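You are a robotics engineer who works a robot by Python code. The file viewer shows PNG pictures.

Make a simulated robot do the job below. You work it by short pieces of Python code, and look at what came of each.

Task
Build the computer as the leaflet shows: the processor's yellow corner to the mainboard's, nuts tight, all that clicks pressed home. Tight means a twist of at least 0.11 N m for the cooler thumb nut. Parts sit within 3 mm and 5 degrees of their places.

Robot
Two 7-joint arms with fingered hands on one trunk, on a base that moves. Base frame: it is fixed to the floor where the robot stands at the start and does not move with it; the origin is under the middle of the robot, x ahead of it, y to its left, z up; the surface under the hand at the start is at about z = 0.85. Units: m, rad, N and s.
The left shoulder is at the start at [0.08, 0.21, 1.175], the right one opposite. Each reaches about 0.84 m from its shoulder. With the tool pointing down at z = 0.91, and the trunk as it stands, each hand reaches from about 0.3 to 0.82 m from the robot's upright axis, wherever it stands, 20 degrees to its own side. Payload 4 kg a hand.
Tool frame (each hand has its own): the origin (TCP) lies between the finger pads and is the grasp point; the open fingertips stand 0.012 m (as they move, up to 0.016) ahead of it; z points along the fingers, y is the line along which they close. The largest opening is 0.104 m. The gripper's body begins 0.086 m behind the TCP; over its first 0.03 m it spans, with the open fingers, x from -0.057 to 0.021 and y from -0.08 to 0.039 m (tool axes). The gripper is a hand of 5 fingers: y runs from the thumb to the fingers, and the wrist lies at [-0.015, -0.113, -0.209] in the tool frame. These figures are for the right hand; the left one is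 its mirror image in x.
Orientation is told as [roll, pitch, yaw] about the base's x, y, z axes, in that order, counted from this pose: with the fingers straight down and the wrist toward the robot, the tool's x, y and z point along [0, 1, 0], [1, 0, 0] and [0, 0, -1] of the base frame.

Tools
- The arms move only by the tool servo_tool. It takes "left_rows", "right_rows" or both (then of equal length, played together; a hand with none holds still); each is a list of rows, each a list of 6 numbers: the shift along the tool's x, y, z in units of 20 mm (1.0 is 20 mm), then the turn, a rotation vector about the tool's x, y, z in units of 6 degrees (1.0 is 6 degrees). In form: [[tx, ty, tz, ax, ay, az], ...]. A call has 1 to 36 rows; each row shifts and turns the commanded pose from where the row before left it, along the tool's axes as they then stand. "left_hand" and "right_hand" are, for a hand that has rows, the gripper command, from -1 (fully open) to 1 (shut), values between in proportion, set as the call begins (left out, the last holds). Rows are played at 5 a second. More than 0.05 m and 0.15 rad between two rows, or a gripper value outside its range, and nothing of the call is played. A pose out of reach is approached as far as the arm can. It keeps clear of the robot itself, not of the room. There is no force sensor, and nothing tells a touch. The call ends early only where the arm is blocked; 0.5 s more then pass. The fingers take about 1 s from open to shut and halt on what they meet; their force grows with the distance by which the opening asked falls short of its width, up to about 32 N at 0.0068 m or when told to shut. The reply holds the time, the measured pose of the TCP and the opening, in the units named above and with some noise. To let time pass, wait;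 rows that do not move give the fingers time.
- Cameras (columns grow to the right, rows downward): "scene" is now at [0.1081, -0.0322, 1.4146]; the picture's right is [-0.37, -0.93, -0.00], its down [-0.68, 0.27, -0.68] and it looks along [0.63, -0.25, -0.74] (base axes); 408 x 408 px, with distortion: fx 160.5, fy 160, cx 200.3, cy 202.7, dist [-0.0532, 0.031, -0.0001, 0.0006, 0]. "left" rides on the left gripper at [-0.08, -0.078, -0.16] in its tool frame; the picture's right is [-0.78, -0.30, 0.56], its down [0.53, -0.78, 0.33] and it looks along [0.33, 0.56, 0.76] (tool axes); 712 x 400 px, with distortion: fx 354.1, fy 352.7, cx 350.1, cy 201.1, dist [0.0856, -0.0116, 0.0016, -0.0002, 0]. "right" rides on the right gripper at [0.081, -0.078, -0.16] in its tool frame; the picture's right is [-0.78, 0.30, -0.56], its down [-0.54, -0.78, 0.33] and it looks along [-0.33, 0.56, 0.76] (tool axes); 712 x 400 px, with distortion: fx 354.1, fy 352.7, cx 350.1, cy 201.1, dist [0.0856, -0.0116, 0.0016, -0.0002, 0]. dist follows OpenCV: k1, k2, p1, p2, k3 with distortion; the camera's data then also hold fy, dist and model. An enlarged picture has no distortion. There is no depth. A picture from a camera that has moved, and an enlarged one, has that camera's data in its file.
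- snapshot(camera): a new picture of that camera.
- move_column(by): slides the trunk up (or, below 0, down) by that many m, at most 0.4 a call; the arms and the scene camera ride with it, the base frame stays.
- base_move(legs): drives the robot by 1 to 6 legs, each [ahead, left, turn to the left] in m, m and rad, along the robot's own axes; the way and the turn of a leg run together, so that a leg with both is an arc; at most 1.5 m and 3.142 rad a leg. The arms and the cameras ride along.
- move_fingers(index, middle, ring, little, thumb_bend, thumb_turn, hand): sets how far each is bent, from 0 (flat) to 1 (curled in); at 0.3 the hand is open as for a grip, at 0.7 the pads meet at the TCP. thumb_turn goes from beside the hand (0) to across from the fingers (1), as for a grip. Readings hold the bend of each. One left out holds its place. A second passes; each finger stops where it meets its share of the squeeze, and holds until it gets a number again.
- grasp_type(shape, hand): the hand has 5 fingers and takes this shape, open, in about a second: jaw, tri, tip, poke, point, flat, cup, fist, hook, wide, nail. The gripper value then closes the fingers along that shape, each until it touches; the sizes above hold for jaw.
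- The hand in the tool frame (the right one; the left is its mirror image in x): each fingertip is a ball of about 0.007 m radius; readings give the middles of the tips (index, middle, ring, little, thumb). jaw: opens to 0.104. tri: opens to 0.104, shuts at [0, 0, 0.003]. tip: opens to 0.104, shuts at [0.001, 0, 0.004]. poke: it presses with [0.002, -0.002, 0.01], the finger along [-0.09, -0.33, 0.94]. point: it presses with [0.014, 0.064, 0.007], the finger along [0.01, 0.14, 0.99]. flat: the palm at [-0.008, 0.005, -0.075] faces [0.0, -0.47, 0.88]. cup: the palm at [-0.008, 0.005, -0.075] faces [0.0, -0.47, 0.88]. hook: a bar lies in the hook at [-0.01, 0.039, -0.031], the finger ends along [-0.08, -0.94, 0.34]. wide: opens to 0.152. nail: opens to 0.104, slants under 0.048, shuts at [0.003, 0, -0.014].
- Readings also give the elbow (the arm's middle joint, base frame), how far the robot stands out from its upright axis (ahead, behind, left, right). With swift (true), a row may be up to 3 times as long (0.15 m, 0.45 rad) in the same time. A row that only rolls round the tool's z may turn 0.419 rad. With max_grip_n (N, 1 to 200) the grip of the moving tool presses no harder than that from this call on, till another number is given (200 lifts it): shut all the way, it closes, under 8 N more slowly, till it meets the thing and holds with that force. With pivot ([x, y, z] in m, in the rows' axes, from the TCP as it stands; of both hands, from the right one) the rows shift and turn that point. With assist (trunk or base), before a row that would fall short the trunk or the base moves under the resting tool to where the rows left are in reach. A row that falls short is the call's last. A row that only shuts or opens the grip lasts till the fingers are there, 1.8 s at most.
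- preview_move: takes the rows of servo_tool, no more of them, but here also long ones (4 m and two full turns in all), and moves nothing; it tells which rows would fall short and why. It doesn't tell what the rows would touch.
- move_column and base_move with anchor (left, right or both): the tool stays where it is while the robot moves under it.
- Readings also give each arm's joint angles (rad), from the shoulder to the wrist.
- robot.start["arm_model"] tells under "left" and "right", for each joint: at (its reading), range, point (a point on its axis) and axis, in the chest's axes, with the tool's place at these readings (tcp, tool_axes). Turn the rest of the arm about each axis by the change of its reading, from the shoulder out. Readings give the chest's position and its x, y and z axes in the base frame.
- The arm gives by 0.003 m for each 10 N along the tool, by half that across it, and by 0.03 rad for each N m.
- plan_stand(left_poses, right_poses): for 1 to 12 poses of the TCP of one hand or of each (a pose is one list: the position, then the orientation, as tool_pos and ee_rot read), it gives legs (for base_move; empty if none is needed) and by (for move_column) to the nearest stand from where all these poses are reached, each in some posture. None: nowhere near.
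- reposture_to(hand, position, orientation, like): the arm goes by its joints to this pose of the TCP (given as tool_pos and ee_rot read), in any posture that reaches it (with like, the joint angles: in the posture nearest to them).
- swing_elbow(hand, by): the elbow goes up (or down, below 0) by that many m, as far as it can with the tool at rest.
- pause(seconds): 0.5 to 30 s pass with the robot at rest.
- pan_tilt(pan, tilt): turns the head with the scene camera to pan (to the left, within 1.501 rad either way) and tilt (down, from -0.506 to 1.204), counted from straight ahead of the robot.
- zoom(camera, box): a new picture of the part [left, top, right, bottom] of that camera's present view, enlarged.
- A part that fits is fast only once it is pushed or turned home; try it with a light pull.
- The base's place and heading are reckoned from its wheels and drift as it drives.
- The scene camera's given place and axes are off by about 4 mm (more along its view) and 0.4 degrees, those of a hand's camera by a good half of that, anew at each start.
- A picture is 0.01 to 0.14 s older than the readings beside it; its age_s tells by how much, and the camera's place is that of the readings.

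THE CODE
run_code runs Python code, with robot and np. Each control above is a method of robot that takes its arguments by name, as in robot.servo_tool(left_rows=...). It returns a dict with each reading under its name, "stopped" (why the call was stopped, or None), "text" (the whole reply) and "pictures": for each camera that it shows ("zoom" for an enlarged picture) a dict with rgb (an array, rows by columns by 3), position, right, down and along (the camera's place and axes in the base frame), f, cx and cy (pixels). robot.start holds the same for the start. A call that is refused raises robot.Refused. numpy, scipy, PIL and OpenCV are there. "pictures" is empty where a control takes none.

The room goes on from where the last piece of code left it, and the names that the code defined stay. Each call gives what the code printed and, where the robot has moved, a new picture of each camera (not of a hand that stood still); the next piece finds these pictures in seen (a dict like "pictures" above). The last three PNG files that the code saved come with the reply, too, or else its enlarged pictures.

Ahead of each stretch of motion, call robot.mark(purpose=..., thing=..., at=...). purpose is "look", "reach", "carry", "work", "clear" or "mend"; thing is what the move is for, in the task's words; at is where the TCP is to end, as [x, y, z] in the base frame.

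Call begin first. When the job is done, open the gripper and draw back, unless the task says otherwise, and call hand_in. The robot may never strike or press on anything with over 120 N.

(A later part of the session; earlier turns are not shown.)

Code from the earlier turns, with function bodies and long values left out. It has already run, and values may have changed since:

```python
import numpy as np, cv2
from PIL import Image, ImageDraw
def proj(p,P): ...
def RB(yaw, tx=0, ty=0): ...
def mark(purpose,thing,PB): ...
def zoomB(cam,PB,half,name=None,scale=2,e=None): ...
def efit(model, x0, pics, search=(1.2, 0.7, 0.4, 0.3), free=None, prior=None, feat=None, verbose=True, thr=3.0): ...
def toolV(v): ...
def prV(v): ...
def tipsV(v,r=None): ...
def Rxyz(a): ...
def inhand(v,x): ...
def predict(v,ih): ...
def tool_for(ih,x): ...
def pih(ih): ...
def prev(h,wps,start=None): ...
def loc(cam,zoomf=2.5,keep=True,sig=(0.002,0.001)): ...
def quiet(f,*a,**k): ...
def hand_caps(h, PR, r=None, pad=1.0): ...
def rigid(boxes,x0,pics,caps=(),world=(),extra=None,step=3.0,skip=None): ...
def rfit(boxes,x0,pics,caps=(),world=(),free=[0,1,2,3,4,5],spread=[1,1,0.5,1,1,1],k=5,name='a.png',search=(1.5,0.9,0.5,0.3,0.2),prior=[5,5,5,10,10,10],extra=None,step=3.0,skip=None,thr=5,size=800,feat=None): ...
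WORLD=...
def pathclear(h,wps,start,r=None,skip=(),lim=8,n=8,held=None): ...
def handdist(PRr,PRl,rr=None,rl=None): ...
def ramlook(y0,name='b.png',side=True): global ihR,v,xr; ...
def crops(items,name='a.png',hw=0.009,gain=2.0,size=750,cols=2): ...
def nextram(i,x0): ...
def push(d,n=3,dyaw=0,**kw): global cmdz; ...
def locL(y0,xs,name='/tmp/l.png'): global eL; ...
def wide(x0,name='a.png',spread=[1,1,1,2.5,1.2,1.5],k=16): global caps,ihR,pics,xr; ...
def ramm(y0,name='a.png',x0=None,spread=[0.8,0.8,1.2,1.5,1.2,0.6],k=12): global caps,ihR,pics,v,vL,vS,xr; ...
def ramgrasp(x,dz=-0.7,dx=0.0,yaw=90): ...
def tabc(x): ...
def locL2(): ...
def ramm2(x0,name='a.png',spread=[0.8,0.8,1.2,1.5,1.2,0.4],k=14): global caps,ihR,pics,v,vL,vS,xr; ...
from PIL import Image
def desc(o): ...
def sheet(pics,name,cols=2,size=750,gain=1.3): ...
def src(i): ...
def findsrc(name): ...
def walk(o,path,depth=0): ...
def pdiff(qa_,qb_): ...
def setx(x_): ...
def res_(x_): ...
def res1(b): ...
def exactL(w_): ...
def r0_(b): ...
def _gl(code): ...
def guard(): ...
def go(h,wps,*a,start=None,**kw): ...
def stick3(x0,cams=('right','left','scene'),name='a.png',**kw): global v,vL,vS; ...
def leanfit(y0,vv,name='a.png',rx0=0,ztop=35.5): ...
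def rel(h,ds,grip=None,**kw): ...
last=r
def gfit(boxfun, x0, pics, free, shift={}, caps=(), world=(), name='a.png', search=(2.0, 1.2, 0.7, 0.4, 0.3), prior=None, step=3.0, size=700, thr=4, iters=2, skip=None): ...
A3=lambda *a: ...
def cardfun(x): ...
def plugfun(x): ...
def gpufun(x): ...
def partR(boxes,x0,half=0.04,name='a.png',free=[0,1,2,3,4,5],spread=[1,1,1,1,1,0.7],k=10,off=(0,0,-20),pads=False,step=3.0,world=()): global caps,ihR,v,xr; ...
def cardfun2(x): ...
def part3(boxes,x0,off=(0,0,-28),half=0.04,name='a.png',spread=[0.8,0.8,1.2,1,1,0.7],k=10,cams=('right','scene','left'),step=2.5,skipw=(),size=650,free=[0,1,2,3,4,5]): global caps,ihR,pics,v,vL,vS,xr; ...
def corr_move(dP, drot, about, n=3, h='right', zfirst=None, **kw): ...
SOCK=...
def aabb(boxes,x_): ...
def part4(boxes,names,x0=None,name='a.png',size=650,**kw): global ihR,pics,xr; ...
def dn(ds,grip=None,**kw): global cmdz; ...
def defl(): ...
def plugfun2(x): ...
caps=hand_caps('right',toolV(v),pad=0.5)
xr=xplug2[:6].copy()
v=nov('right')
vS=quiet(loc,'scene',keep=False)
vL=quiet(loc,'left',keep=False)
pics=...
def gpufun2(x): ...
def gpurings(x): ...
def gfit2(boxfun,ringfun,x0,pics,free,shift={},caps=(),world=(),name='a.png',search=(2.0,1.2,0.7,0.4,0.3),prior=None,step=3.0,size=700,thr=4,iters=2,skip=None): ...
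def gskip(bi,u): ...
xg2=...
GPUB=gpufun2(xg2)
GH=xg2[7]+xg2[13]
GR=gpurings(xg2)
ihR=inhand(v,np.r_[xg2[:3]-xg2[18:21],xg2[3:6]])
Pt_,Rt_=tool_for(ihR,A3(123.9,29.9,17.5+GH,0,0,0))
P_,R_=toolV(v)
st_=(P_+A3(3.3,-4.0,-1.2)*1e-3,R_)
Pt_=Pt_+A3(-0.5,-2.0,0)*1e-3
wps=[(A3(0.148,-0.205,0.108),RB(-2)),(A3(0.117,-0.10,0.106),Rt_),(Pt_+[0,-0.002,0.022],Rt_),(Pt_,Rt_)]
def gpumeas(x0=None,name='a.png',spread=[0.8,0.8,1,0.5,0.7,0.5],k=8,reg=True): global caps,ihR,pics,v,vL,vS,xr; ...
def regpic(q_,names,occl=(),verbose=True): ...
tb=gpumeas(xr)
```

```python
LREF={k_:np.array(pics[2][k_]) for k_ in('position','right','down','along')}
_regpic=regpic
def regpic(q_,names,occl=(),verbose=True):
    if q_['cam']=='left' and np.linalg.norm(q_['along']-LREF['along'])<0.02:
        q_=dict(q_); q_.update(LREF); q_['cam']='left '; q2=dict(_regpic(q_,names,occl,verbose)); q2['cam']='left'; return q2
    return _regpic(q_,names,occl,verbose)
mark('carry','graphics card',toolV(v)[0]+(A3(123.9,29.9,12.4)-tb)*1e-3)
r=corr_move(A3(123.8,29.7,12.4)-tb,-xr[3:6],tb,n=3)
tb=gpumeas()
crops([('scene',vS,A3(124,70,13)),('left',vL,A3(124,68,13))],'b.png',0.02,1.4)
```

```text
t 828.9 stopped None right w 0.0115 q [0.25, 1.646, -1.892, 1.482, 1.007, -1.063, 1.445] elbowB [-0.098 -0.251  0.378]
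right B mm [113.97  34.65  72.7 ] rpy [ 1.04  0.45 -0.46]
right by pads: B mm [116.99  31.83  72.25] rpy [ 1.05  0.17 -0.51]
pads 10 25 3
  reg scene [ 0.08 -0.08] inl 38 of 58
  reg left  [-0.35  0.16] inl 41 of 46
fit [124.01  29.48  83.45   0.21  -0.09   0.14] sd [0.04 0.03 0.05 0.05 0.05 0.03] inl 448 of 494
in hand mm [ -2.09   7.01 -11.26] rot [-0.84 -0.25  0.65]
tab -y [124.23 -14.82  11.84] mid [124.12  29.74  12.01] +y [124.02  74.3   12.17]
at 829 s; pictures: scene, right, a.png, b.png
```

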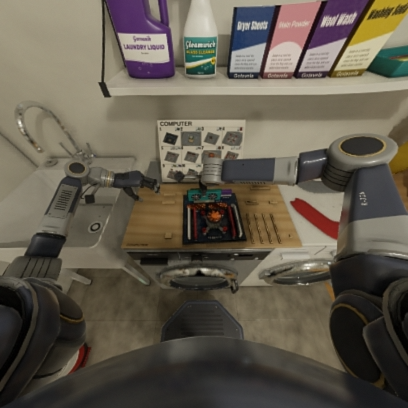

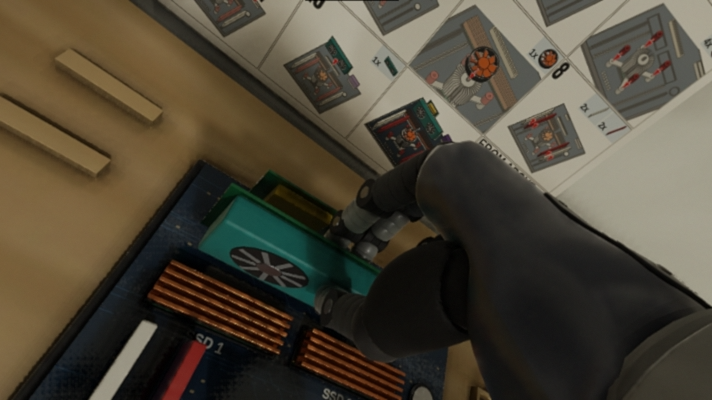

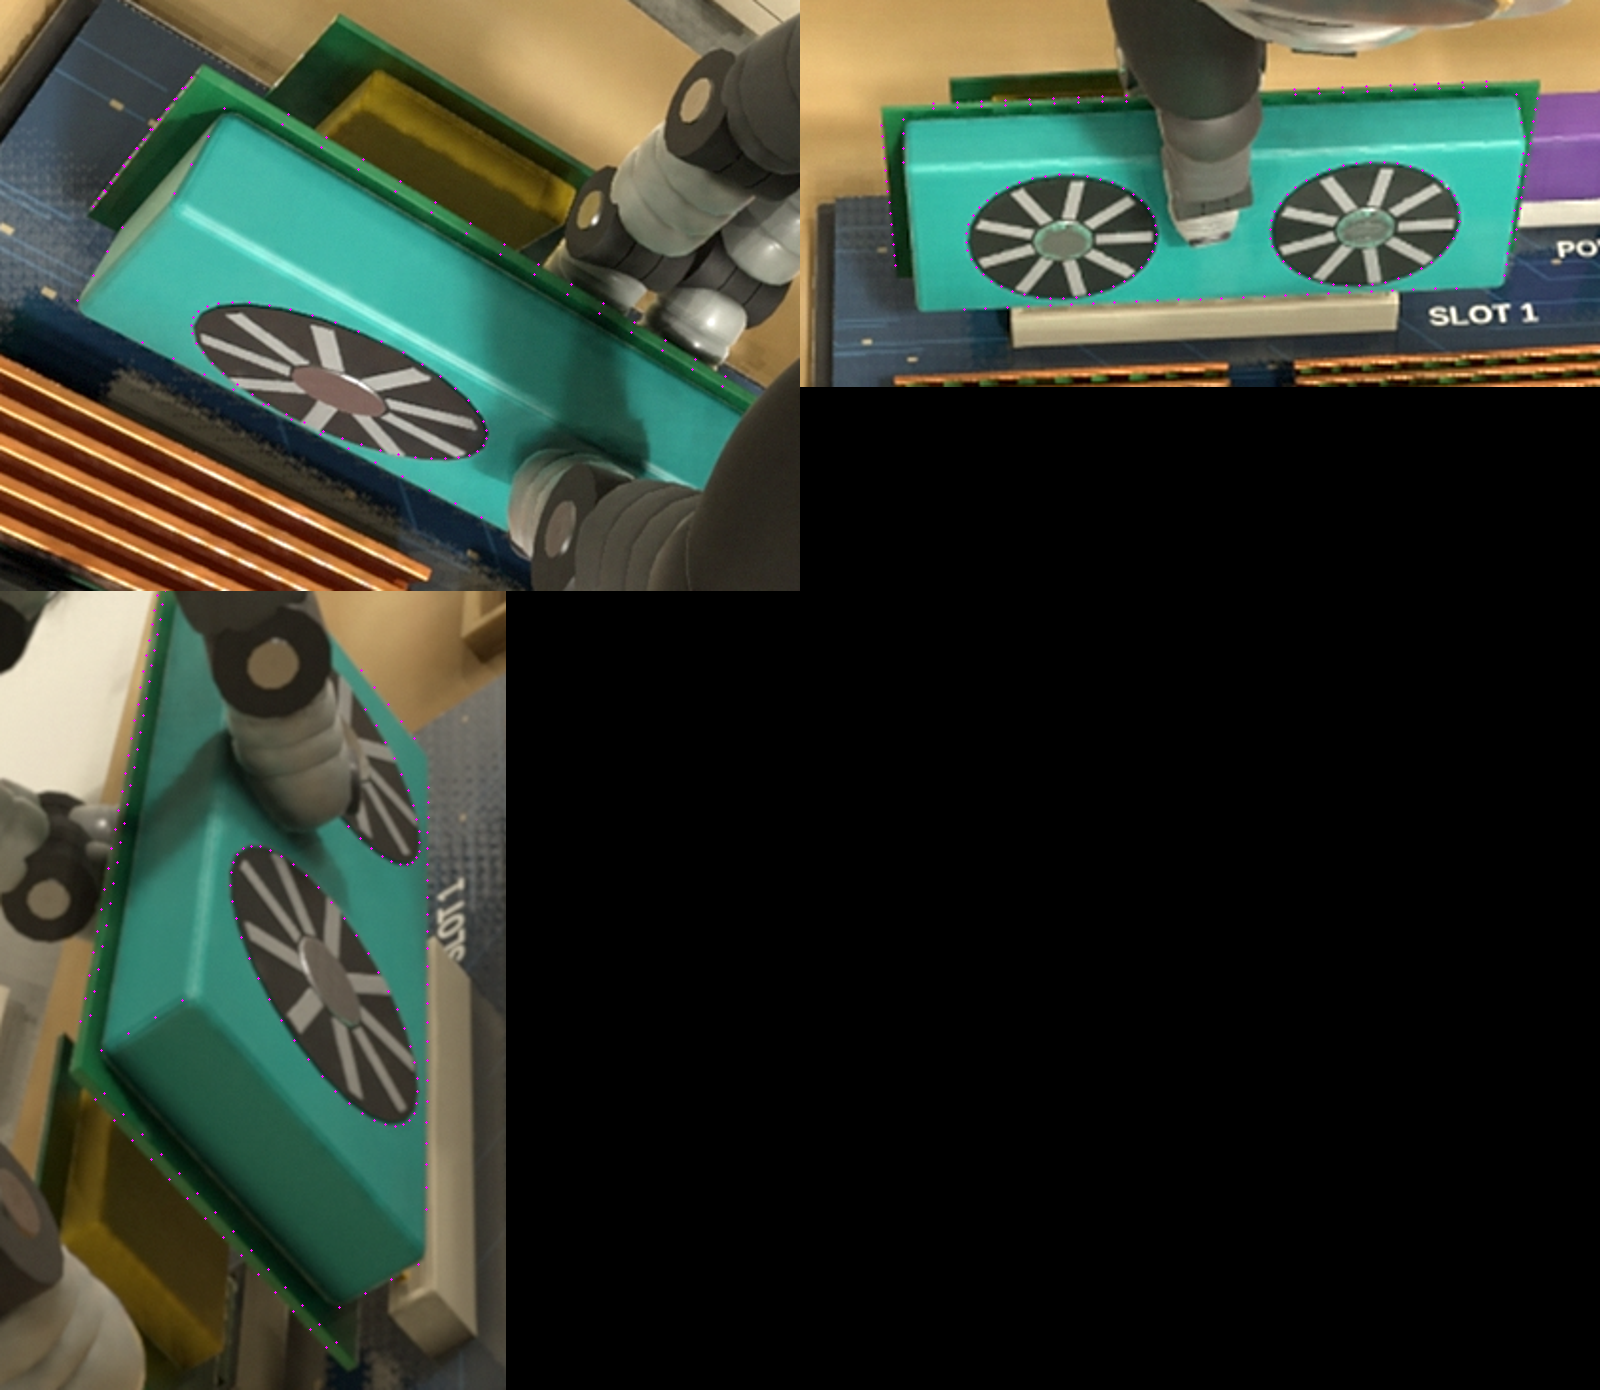

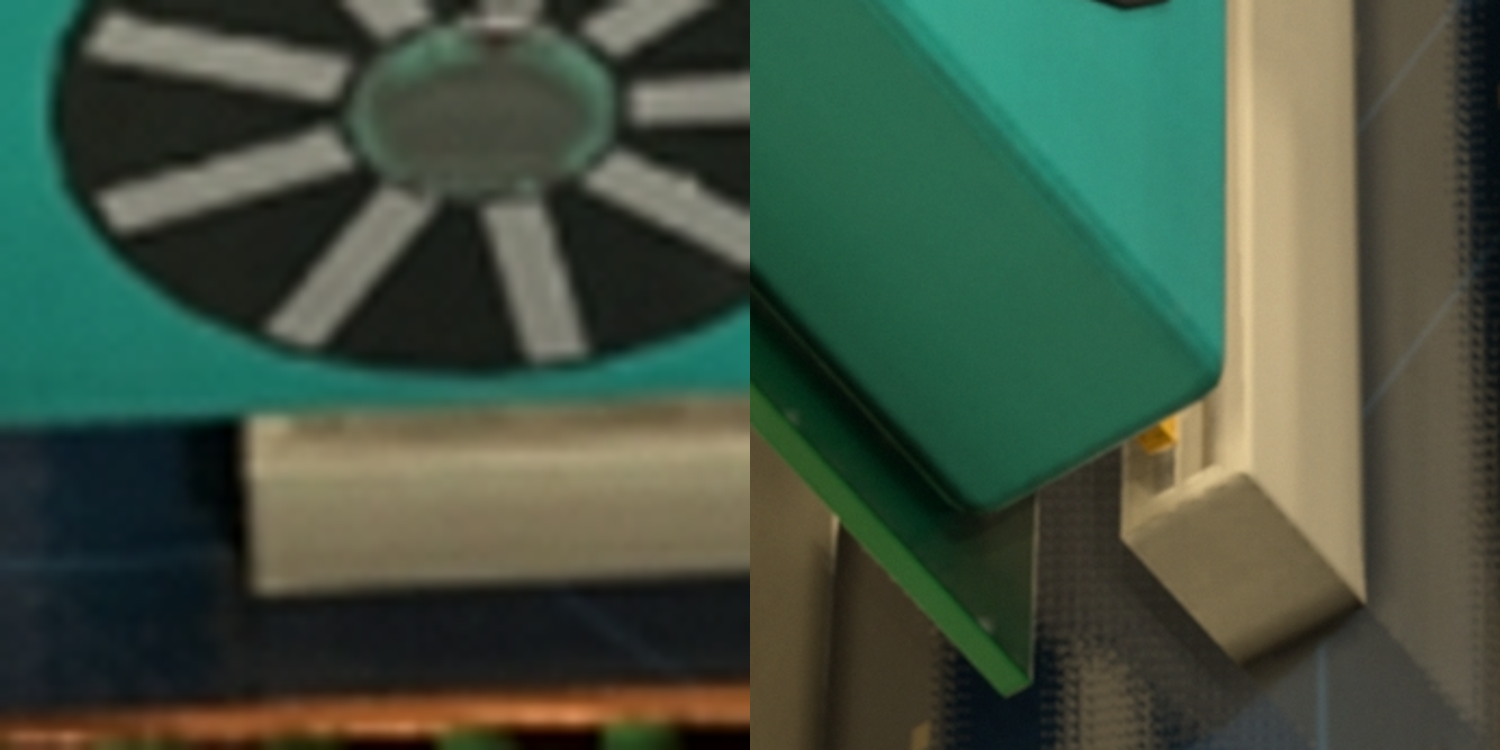

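```python
q_=zoomB('left',[0.124,0.07,0.013],0.02,None,2,e=vL['e']); q_=regpic(q_,['slot1'],aabb(GPUB,xr))
def overlay(q_,segs,centre,hw,name,size=1100,gain=1.6):
    uv=proj(q_,np.array(centre)*1e-3); r_=hw*1e-3*q_['f']/((np.array(centre)*1e-3-q_['position'])@q_['along']); k_=size/(2*r_)
    im_=Image.fromarray(np.clip(q_['rgb']*gain,0,255).astype(np.uint8)).transform((size,size),Image.EXTENT,(uv[0]-r_+0.5,uv[1]-r_+0.5,uv[0]+r_+0.5,uv[1]+r_+0.5),Image.BICUBIC); d_=ImageDraw.Draw(im_)
    for a_,b_,col in segs:
        p_=(proj(q_,np.array([a_,b_])*1e-3)-uv+r_)*k_; d_.line([tuple(p_[0]),tuple(p_[1])],fill=col,width=1)
    if name: im_.save(name)
    return im_
def bsegs(c_,h_,x_=np.zeros(6),col=(255,0,255)):
    R_=Rxyz(x_[3:6]); S_=[np.array([i,j,k]) for i in(-1,1) for j in(-1,1) for k in(-1,1)]
    return [(x_[:3]+R_@(np.array(c_)+a_*h_),x_[:3]+R_@(np.array(c_)+b_*h_),col) for a_ in S_ for b_ in S_ if (b_-a_).min()==0 and (b_-a_).sum()==2]
_=overlay(q_,bsegs(*GPUB[2],xr)+bsegs(*GPUB[0],xr,(255,255,0))+bsegs(*map(np.array,SOCK['slot1']),col=(0,255,255)),[124,76,13],14,'a.png')
```

```text
reg left  [-0.23  0.09] inl 28 of 47
at 829 s; pictures: a.png
```

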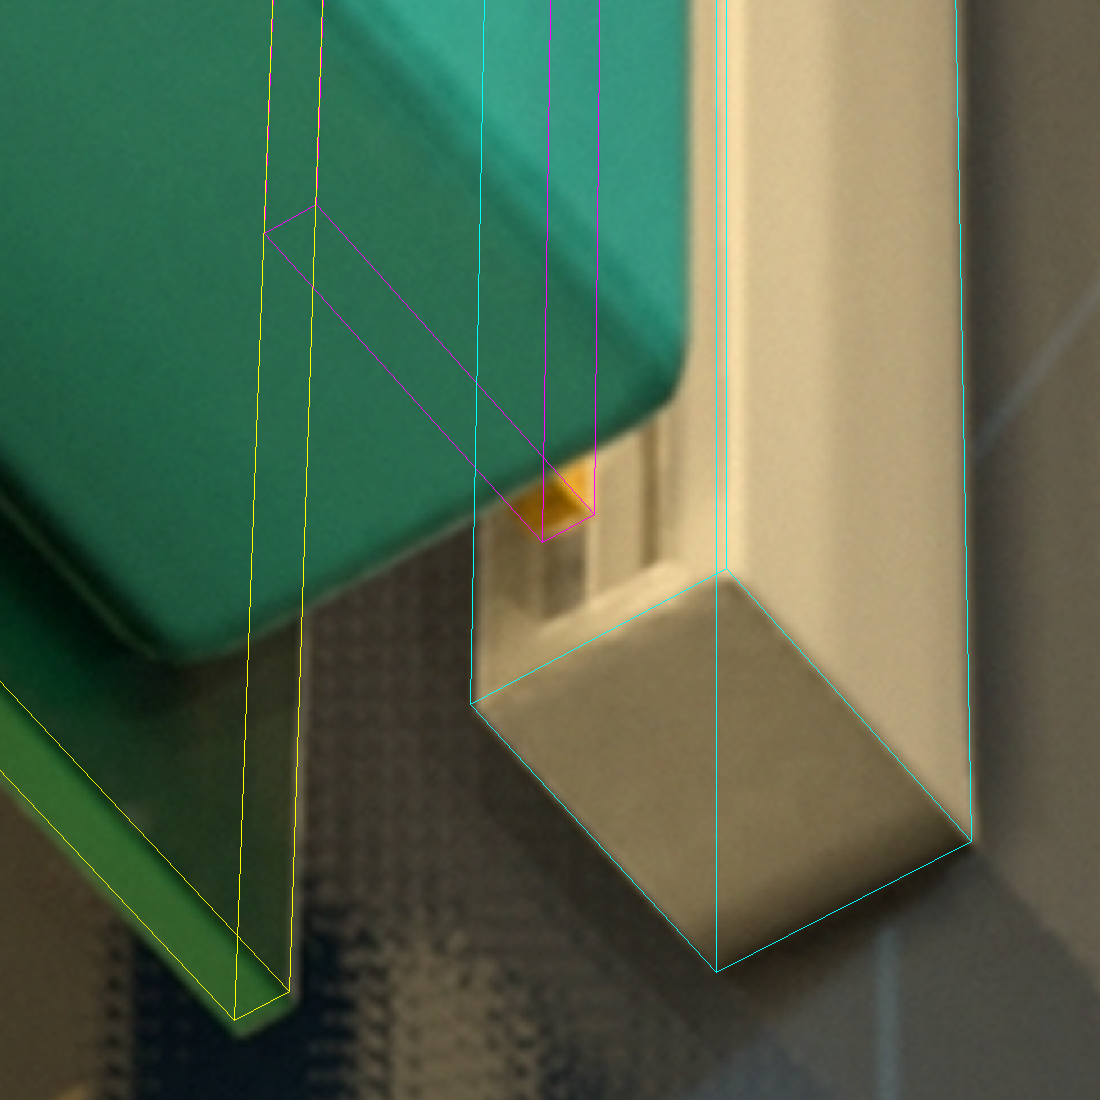

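```python
cmdz=toolV(v)[0][2]*1e3
mark('work','graphics card',toolV(v)[0]+[0,0,-0.012])
r=dn([(-0.35,0.1,-0.7),(0,0,-1.7),(0,0,-2.1)])
tb=gpumeas(); defl()
def gcorner(name='b.png'):
    q_=zoomB('left',[0.124,0.07,0.013],0.02,None,2,e=vL['e']); q_=regpic(q_,['slot1'],aabb(GPUB,xr))
    overlay(q_,bsegs(*GPUB[2],xr)+bsegs(*GPUB[0],xr,(255,255,0))+bsegs(*map(np.array,SOCK['slot1']),col=(0,255,255)),[124,78,12],16,name,size=900); return q_
_=gcorner()
```

```text
t 829.8 stopped None right w 0.0115 q [0.25, 1.642, -1.894, 1.482, 0.998, -1.063, 1.449] elbowB [-0.1   -0.251  0.375]
right B mm [114.79  36.3   71.57] rpy [ 1.04  0.19 -0.57]
right by pads: B mm [116.37  32.31  71.09] rpy [ 1.01  0.04 -0.53]
pads 9 25 3
  reg scene [ 0.07 -0.13] inl 38 of 58
  reg left  [-0.42  0.15] inl 42 of 46
fit [123.87  29.95  82.1    0.82   0.82   0.73] sd [0.05 0.03 0.05 0.05 0.05 0.03] inl 448 of 496
in hand mm [ -2.1    7.51 -11.05] rot [-0.19  0.81  1.24]
tab -y [123.39 -13.6   10.04] mid [122.83  30.95  10.68] +y [122.27  75.5   11.31]
cmd z 67.75 defl 3.34
  reg left  [-0.35  0.07] inl 28 of 46
at 830 s; pictures: scene, a.png, b.png
```

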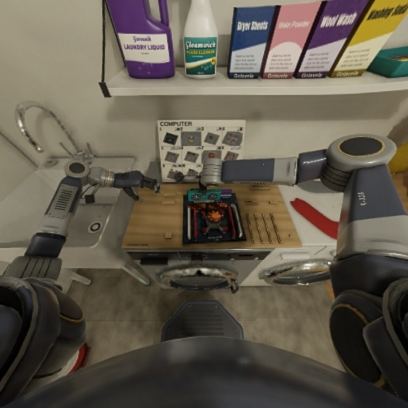

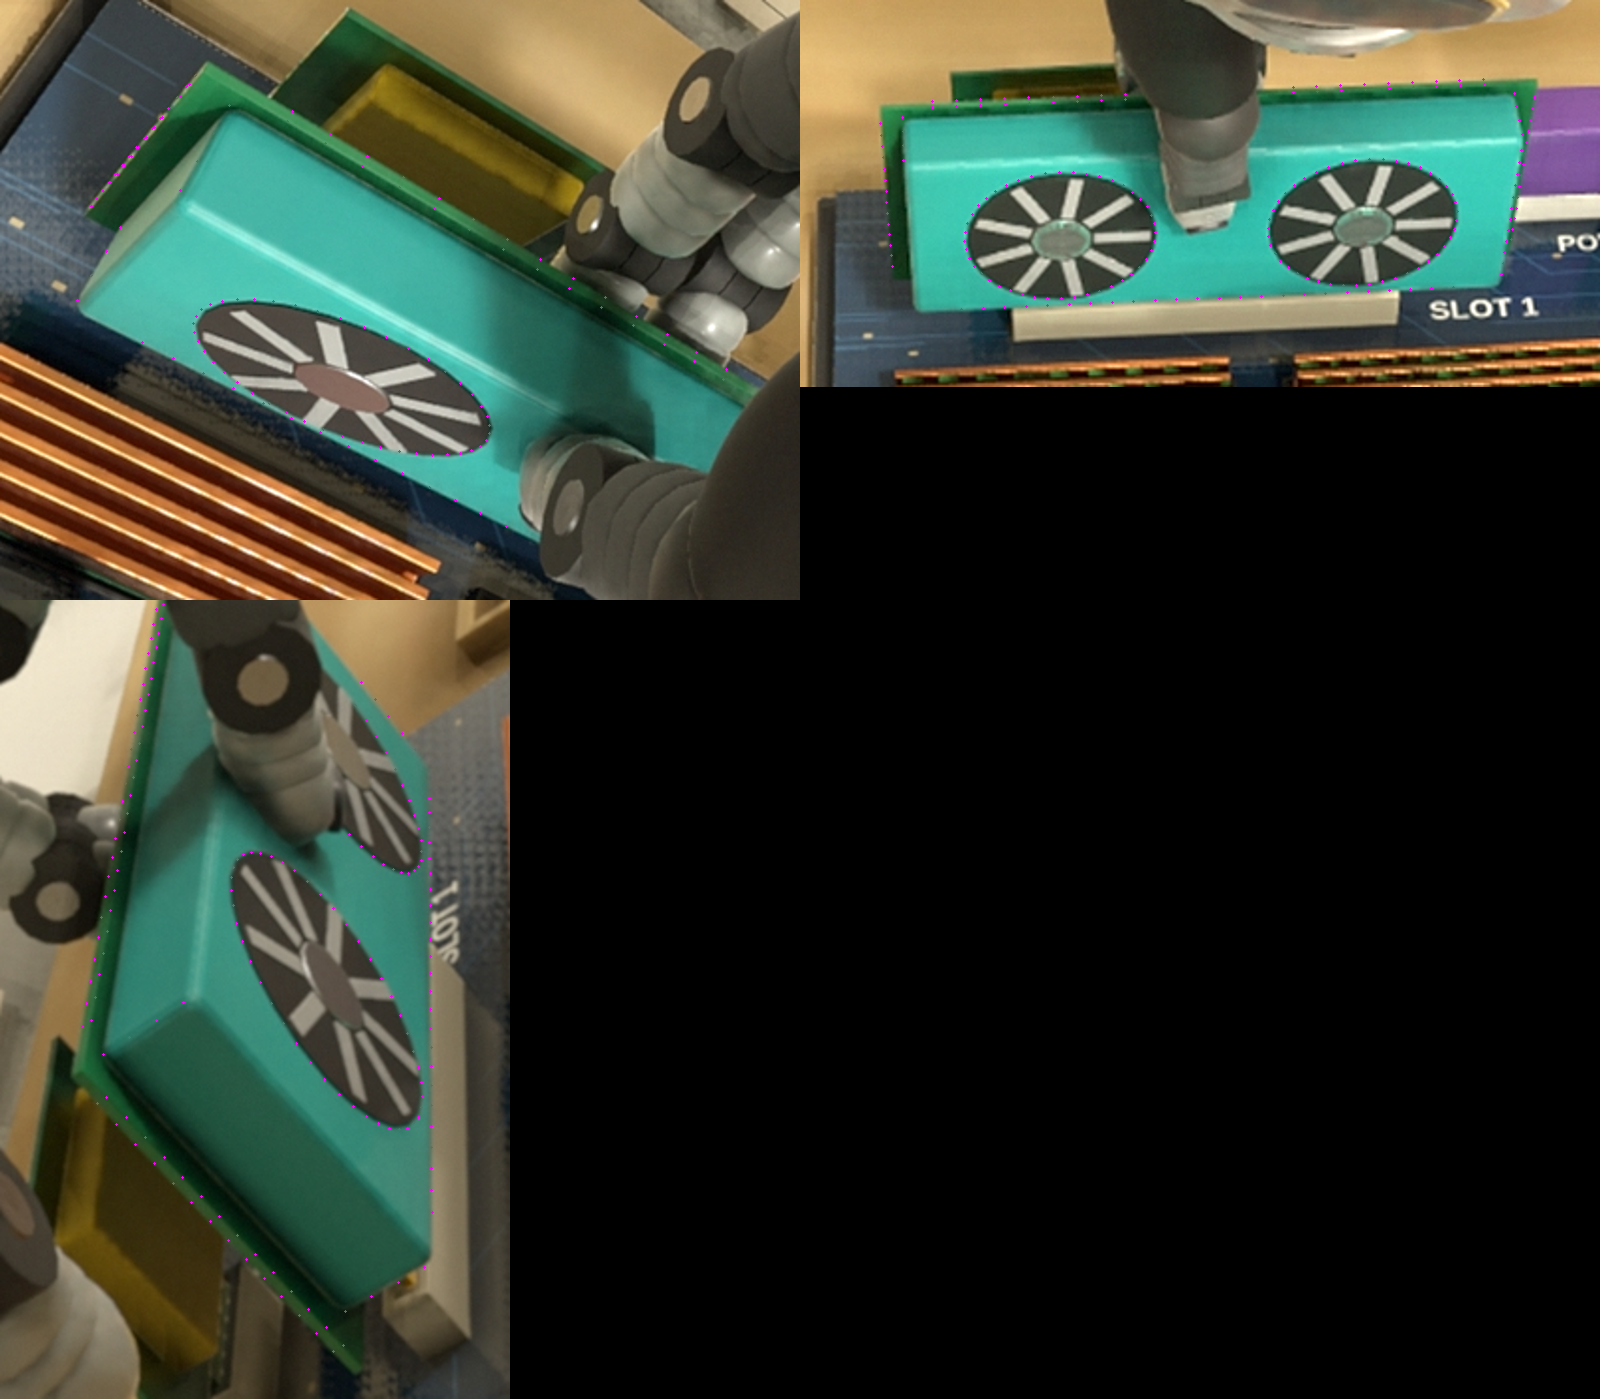

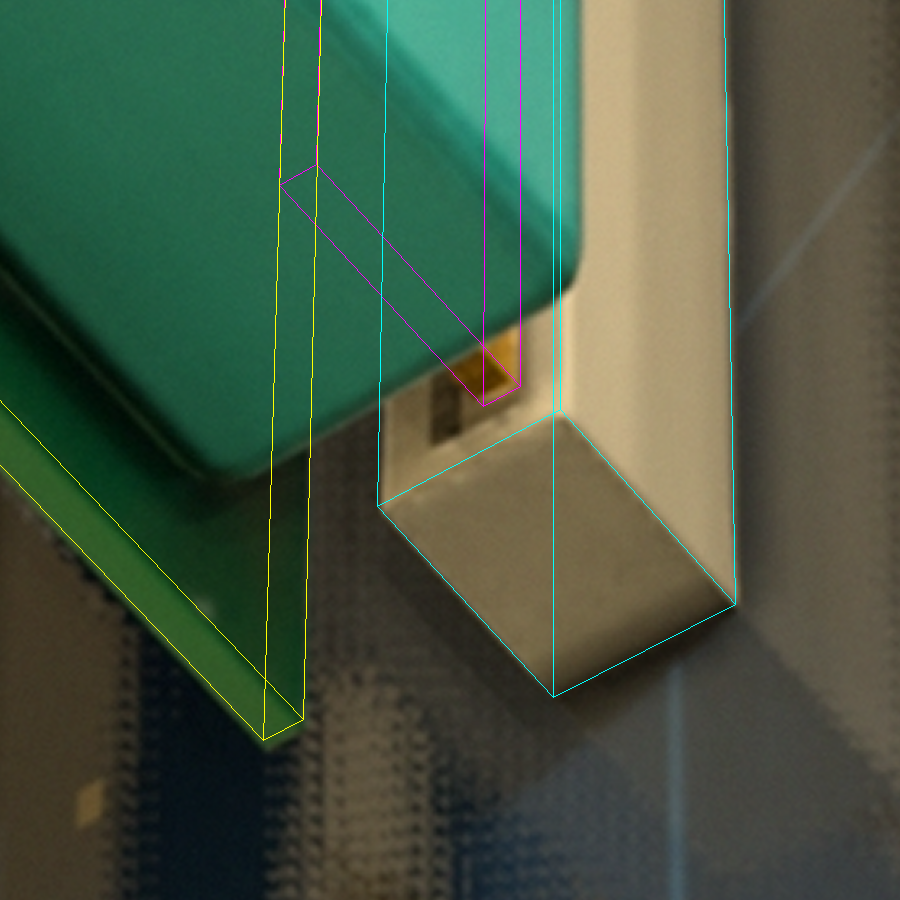

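```python
mark('mend','graphics card',toolV(v)[0]+[0.001,-0.001,0.002])
r=dn([(0,0,2.6),(0.2,-0.3,2.4)])
tb=gpumeas(); defl(); print(last['right_fingertips'],last['right_gripper_width'])
_=gcorner()
```

```text
t 830.4 stopped None right w 0.0108 q [0.251, 1.646, -1.888, 1.485, 1.007, -1.068, 1.443] elbowB [-0.1   -0.256  0.378]
right B mm [115.16  34.97  71.55] rpy [ 0.88  0.44 -0.52]
right by pads: B mm [116.04  31.95  72.05] rpy [ 0.97  0.19 -0.55]
pads 9 26 3
  reg scene [ 0.07 -0.16] inl 41 of 58
  reg left  [-0.05 -0.13] inl 39 of 46
fit [123.73  29.64  83.     0.8    1.64   0.95] sd [0.05 0.03 0.05 0.04 0.05 0.03] inl 453 of 515
in hand mm [ -2.05   7.68 -11.01] rot [-0.18  1.47  1.48]
tab -y [122.39 -13.94  10.98] mid [121.67  30.6   11.6 ] +y [120.96  75.15  12.22]
cmd z 72.75 defl -0.70
[[0.0082, 0.0099, 0.0039], [-0.0092, 0.011, 0.0032], [-0.0264, -0.0043, -0.0653], [-0.0362, -0.0048, -0.0698], [0.0, -0.0116, 0.0021]] 0.0108
  reg left  [ 0.09 -0.27] inl 33 of 46
at 830 s; pictures: scene, a.png, b.png
```

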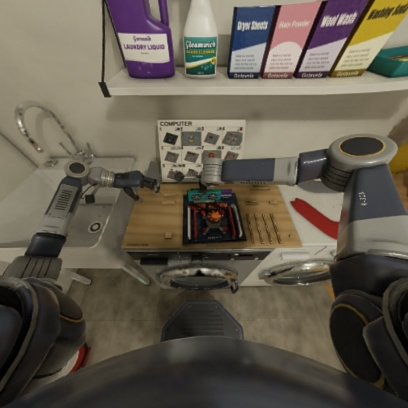

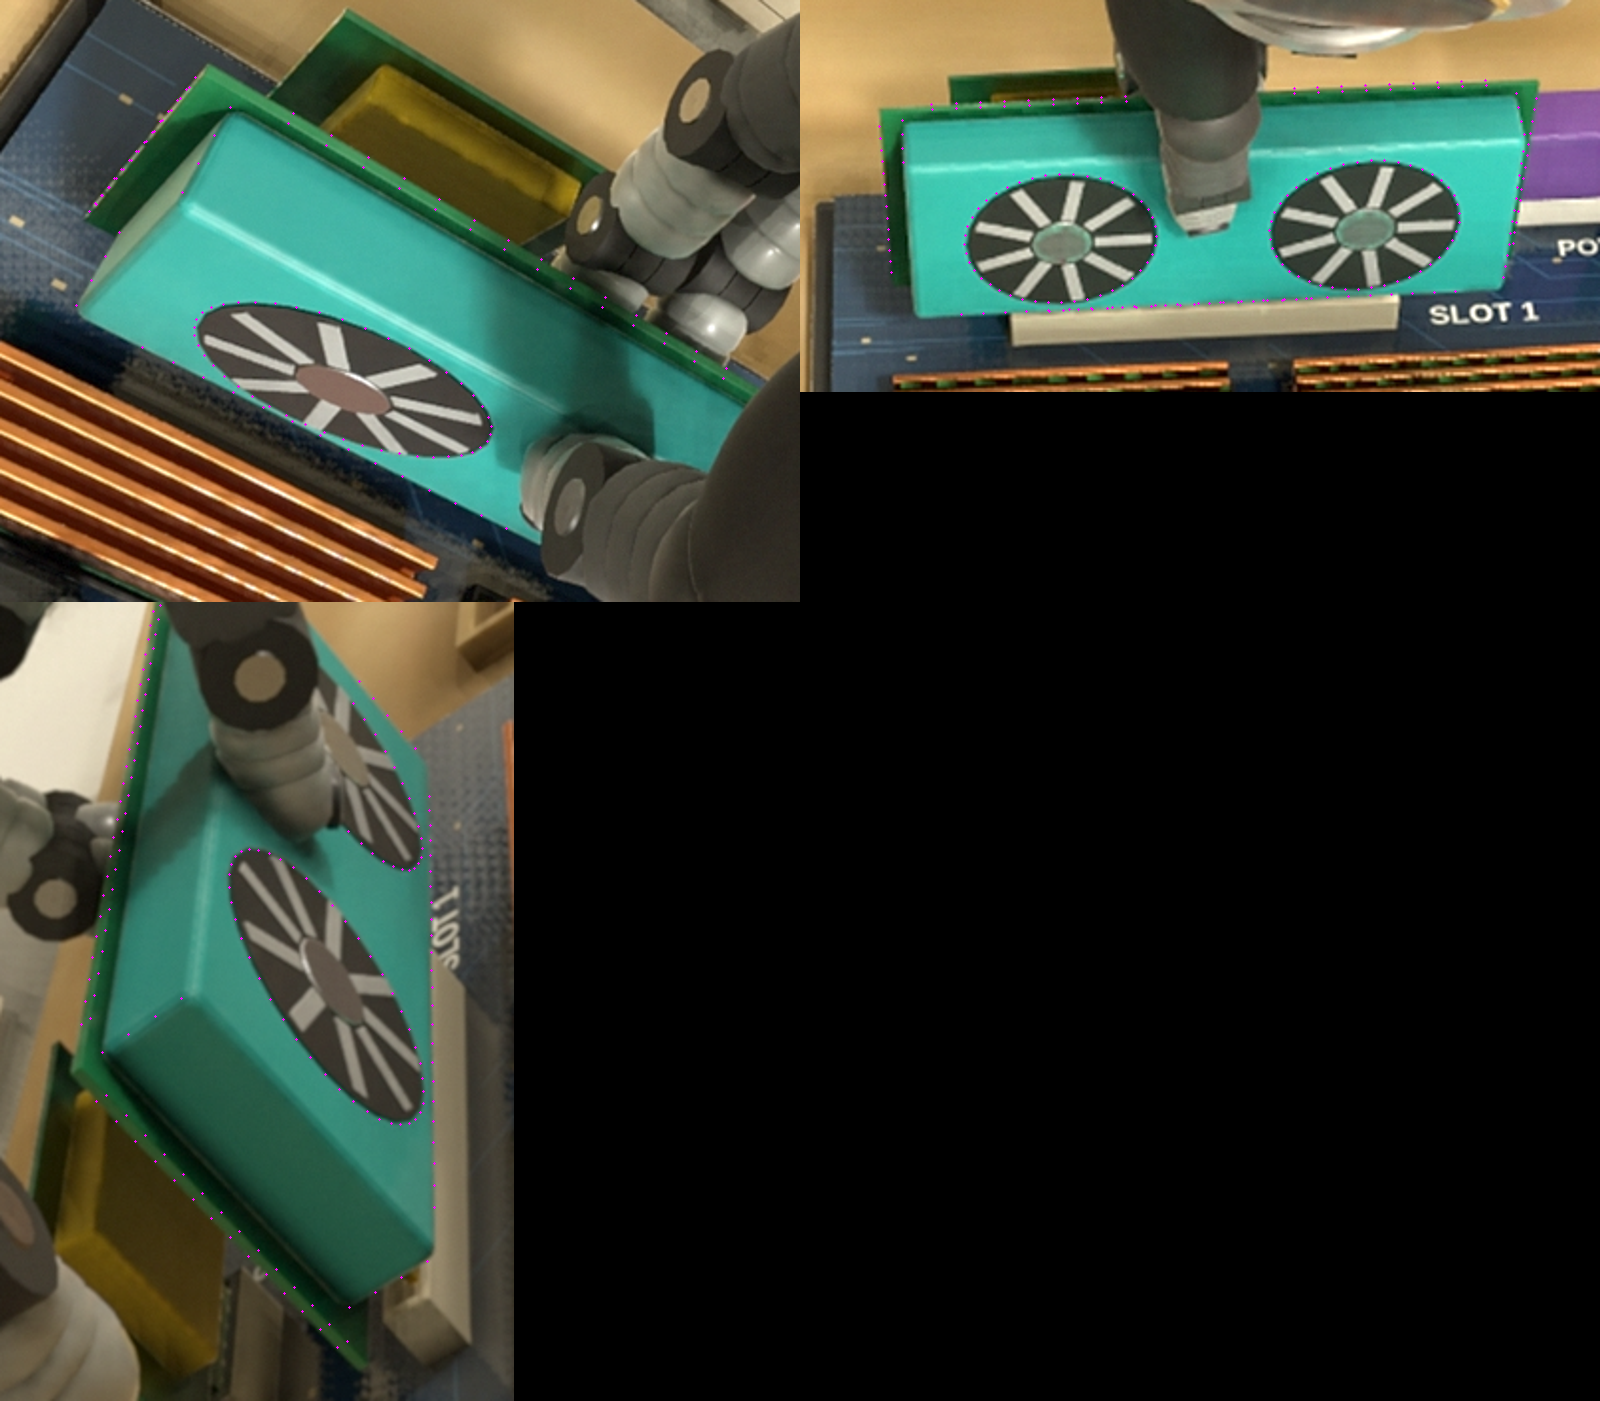

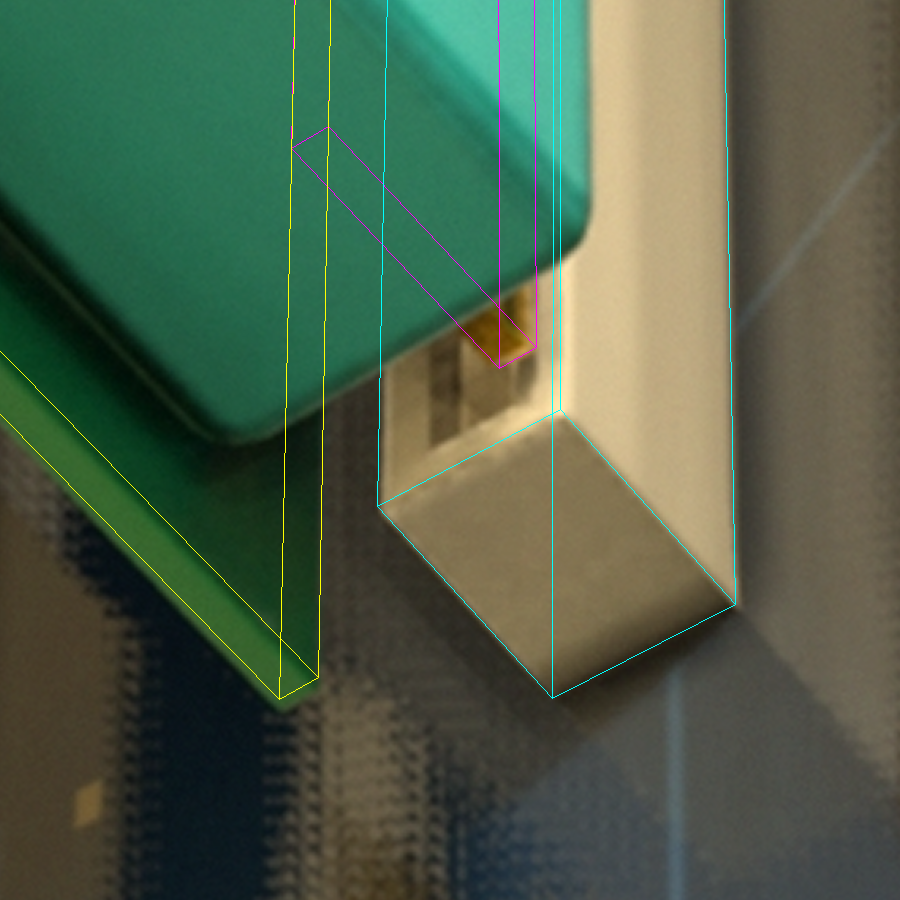

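```python
r=corr_move(A3(124.0,29.8,12.3)-tb,-xr[3:6]*[0.6,1,1],tb,n=2)
tb=gpumeas(); print(last['right_fingertips'],last['right_gripper_width'])
_=gcorner()
```

```text
t 831.0 stopped None right w 0.0108 q [0.241, 1.653, -1.909, 1.501, 0.967, -1.077, 1.499] elbowB [-0.095 -0.25   0.38 ]
right B mm [115.32  35.01  73.65] rpy [ 0.39 -1.32 -1.36]
right by pads: B mm [116.76  31.51  73.31] rpy [ 0.34 -1.32 -1.41]
pads 10 24 3
  reg scene [ 0.03 -0.25] inl 45 of 58
  reg left  [-0.12  0.29] inl 49 of 71
fit [124.35  28.82  83.93   0.85   0.43   0.2 ] sd [0.05 0.03 0.05 0.05 0.05 0.03] inl 450 of 497
in hand mm [ -2.44   7.9  -10.46] rot [0.55 1.75 1.6 ]
tab -y [123.97 -14.67  11.84] mid [123.81  29.88  12.5 ] +y [123.66  74.43  13.16]
[[0.0082, 0.0099, 0.0039], [-0.0092, 0.011, 0.0032], [-0.0264, -0.0043, -0.0653], [-0.0362, -0.0048, -0.0698], [0.0, -0.0116, 0.0021]] 0.0108
  reg left  [-0.03  0.13] inl 31 of 71
at 831 s; pictures: scene, a.png, b.png
```

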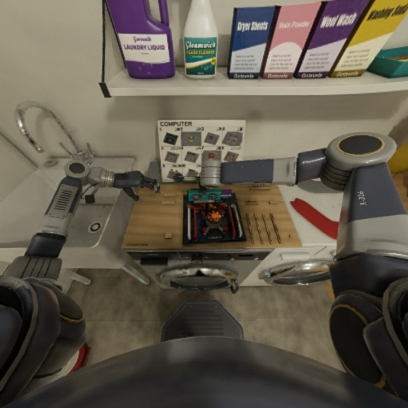

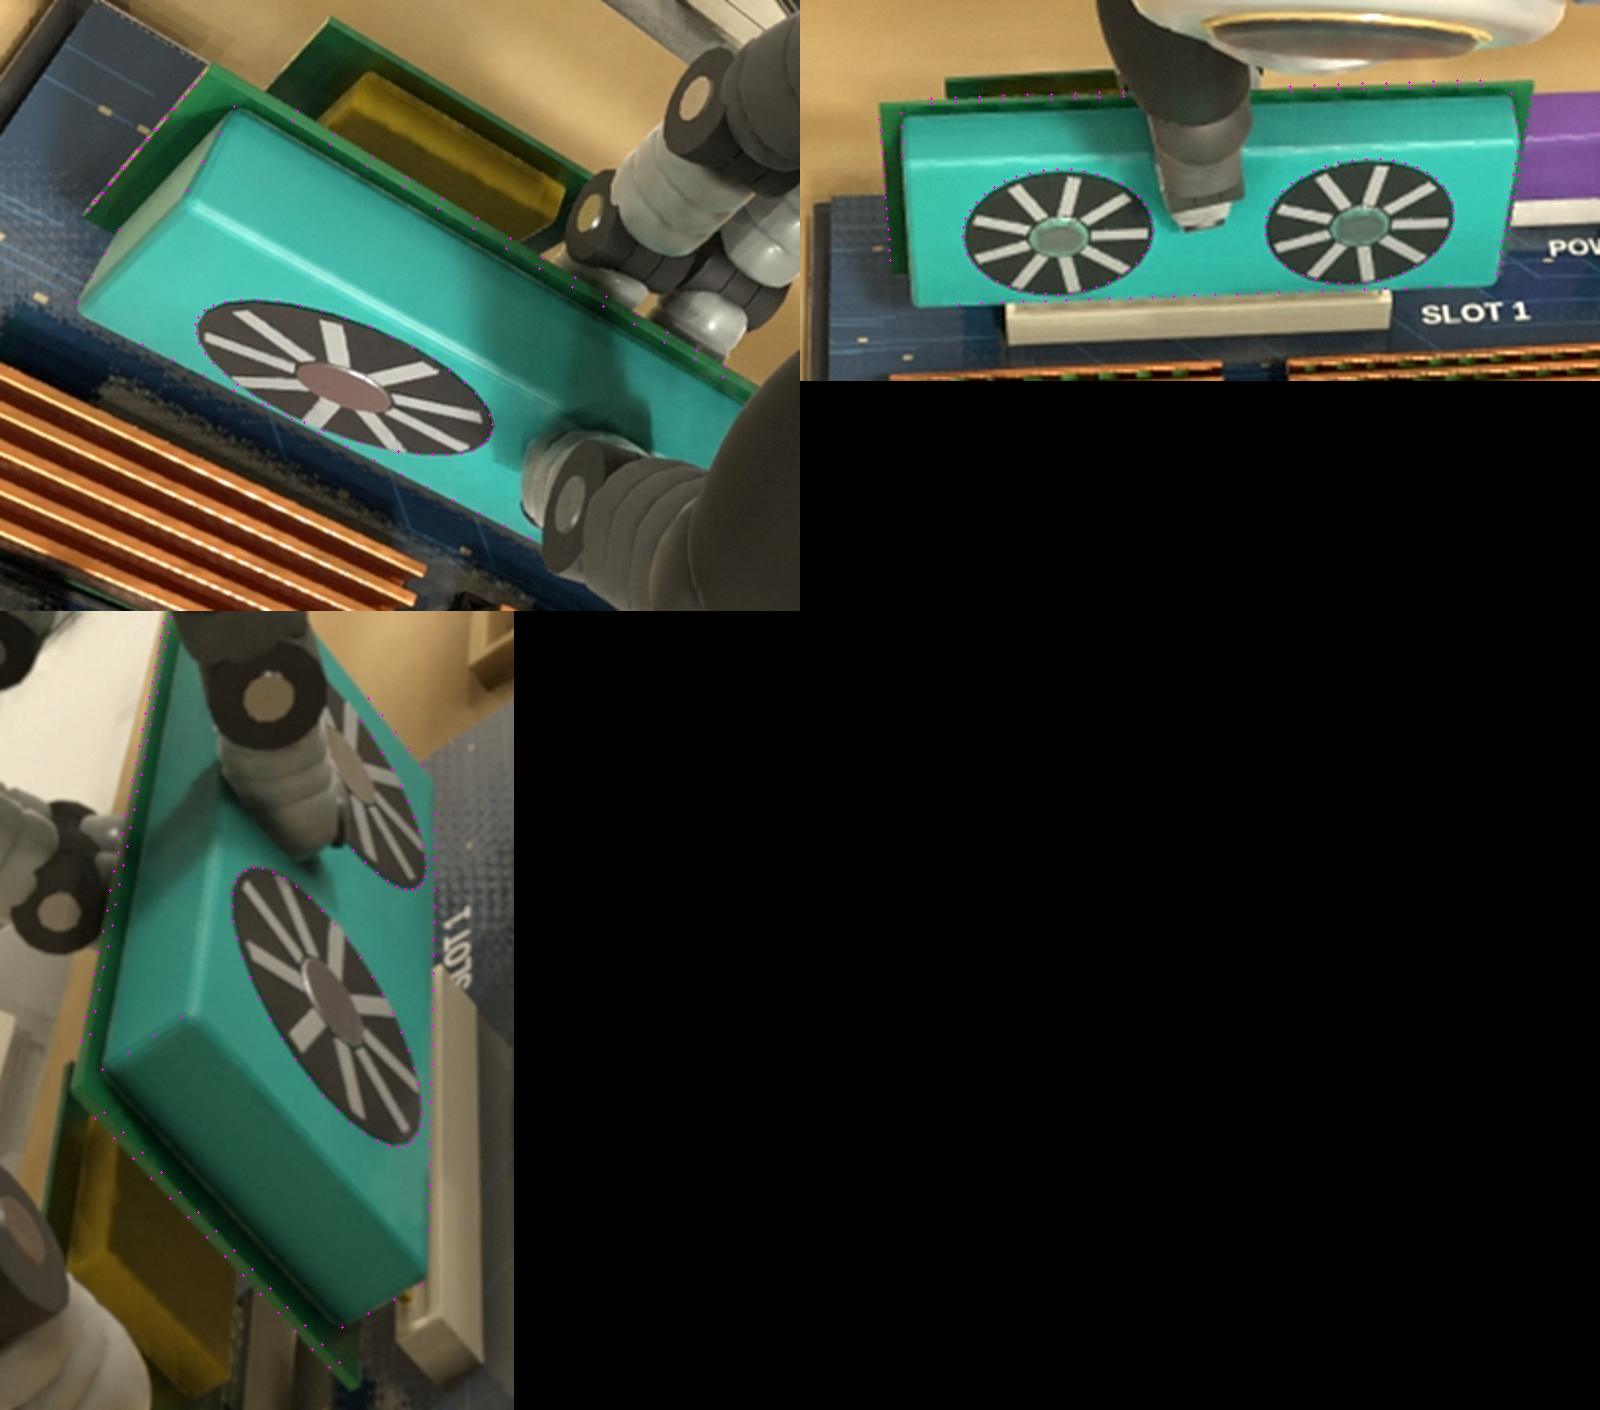

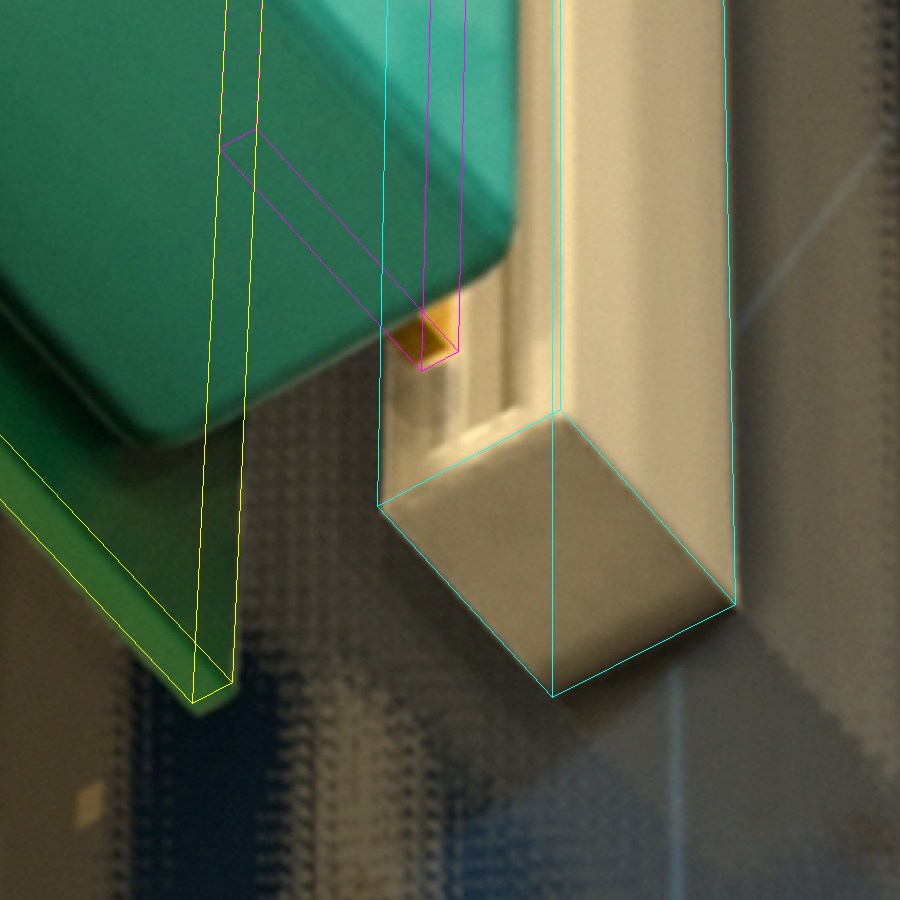

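```python
cmdz=toolV(v)[0][2]*1e3
mark('work','graphics card',toolV(v)[0]+[0,0,-0.0125])
r=dn([(0.15,-0.3,-1.5),(0,0,-1.7)])
tb=gpumeas(); defl(); print(last['right_fingertips'],last['right_gripper_width'])
_=gcorner()
```

```text
t 832.0 stopped None right w 0.0108 q [0.243, 1.646, -1.909, 1.497, 0.962, -1.073, 1.497] elbowB [-0.097 -0.25   0.381]
right B mm [115.28  34.73  70.32] rpy [ 0.57 -1.19 -1.31]
right by pads: B mm [117.27  31.21  71.09] rpy [ 0.48 -1.41 -1.37]
pads 10 24 3
  reg scene [ 0.06 -0.01] inl 37 of 58
  reg left  [-0.26  0.  ] inl 41 of 46
fit [124.92  28.77  81.84   0.12   0.7    0.05] sd [0.04 0.03 0.05 0.04 0.05 0.03] inl 453 of 497
in hand mm [ -2.17   7.98 -10.58] rot [-0.33  2.12  1.4 ]
tab -y [124.1  -15.64  10.31] mid [124.05  28.91  10.4 ] +y [124.01  73.47  10.5 ]
cmd z 70.11 defl 0.97
[[0.0082, 0.0099, 0.0039], [-0.0092, 0.011, 0.0032], [-0.0264, -0.0043, -0.0653], [-0.0362, -0.0048, -0.0698], [0.0, -0.0116, 0.0021]] 0.0108
  reg left  [-0.14 -0.07] inl 28 of 46
at 832 s; pictures: scene, a.png, b.png
```

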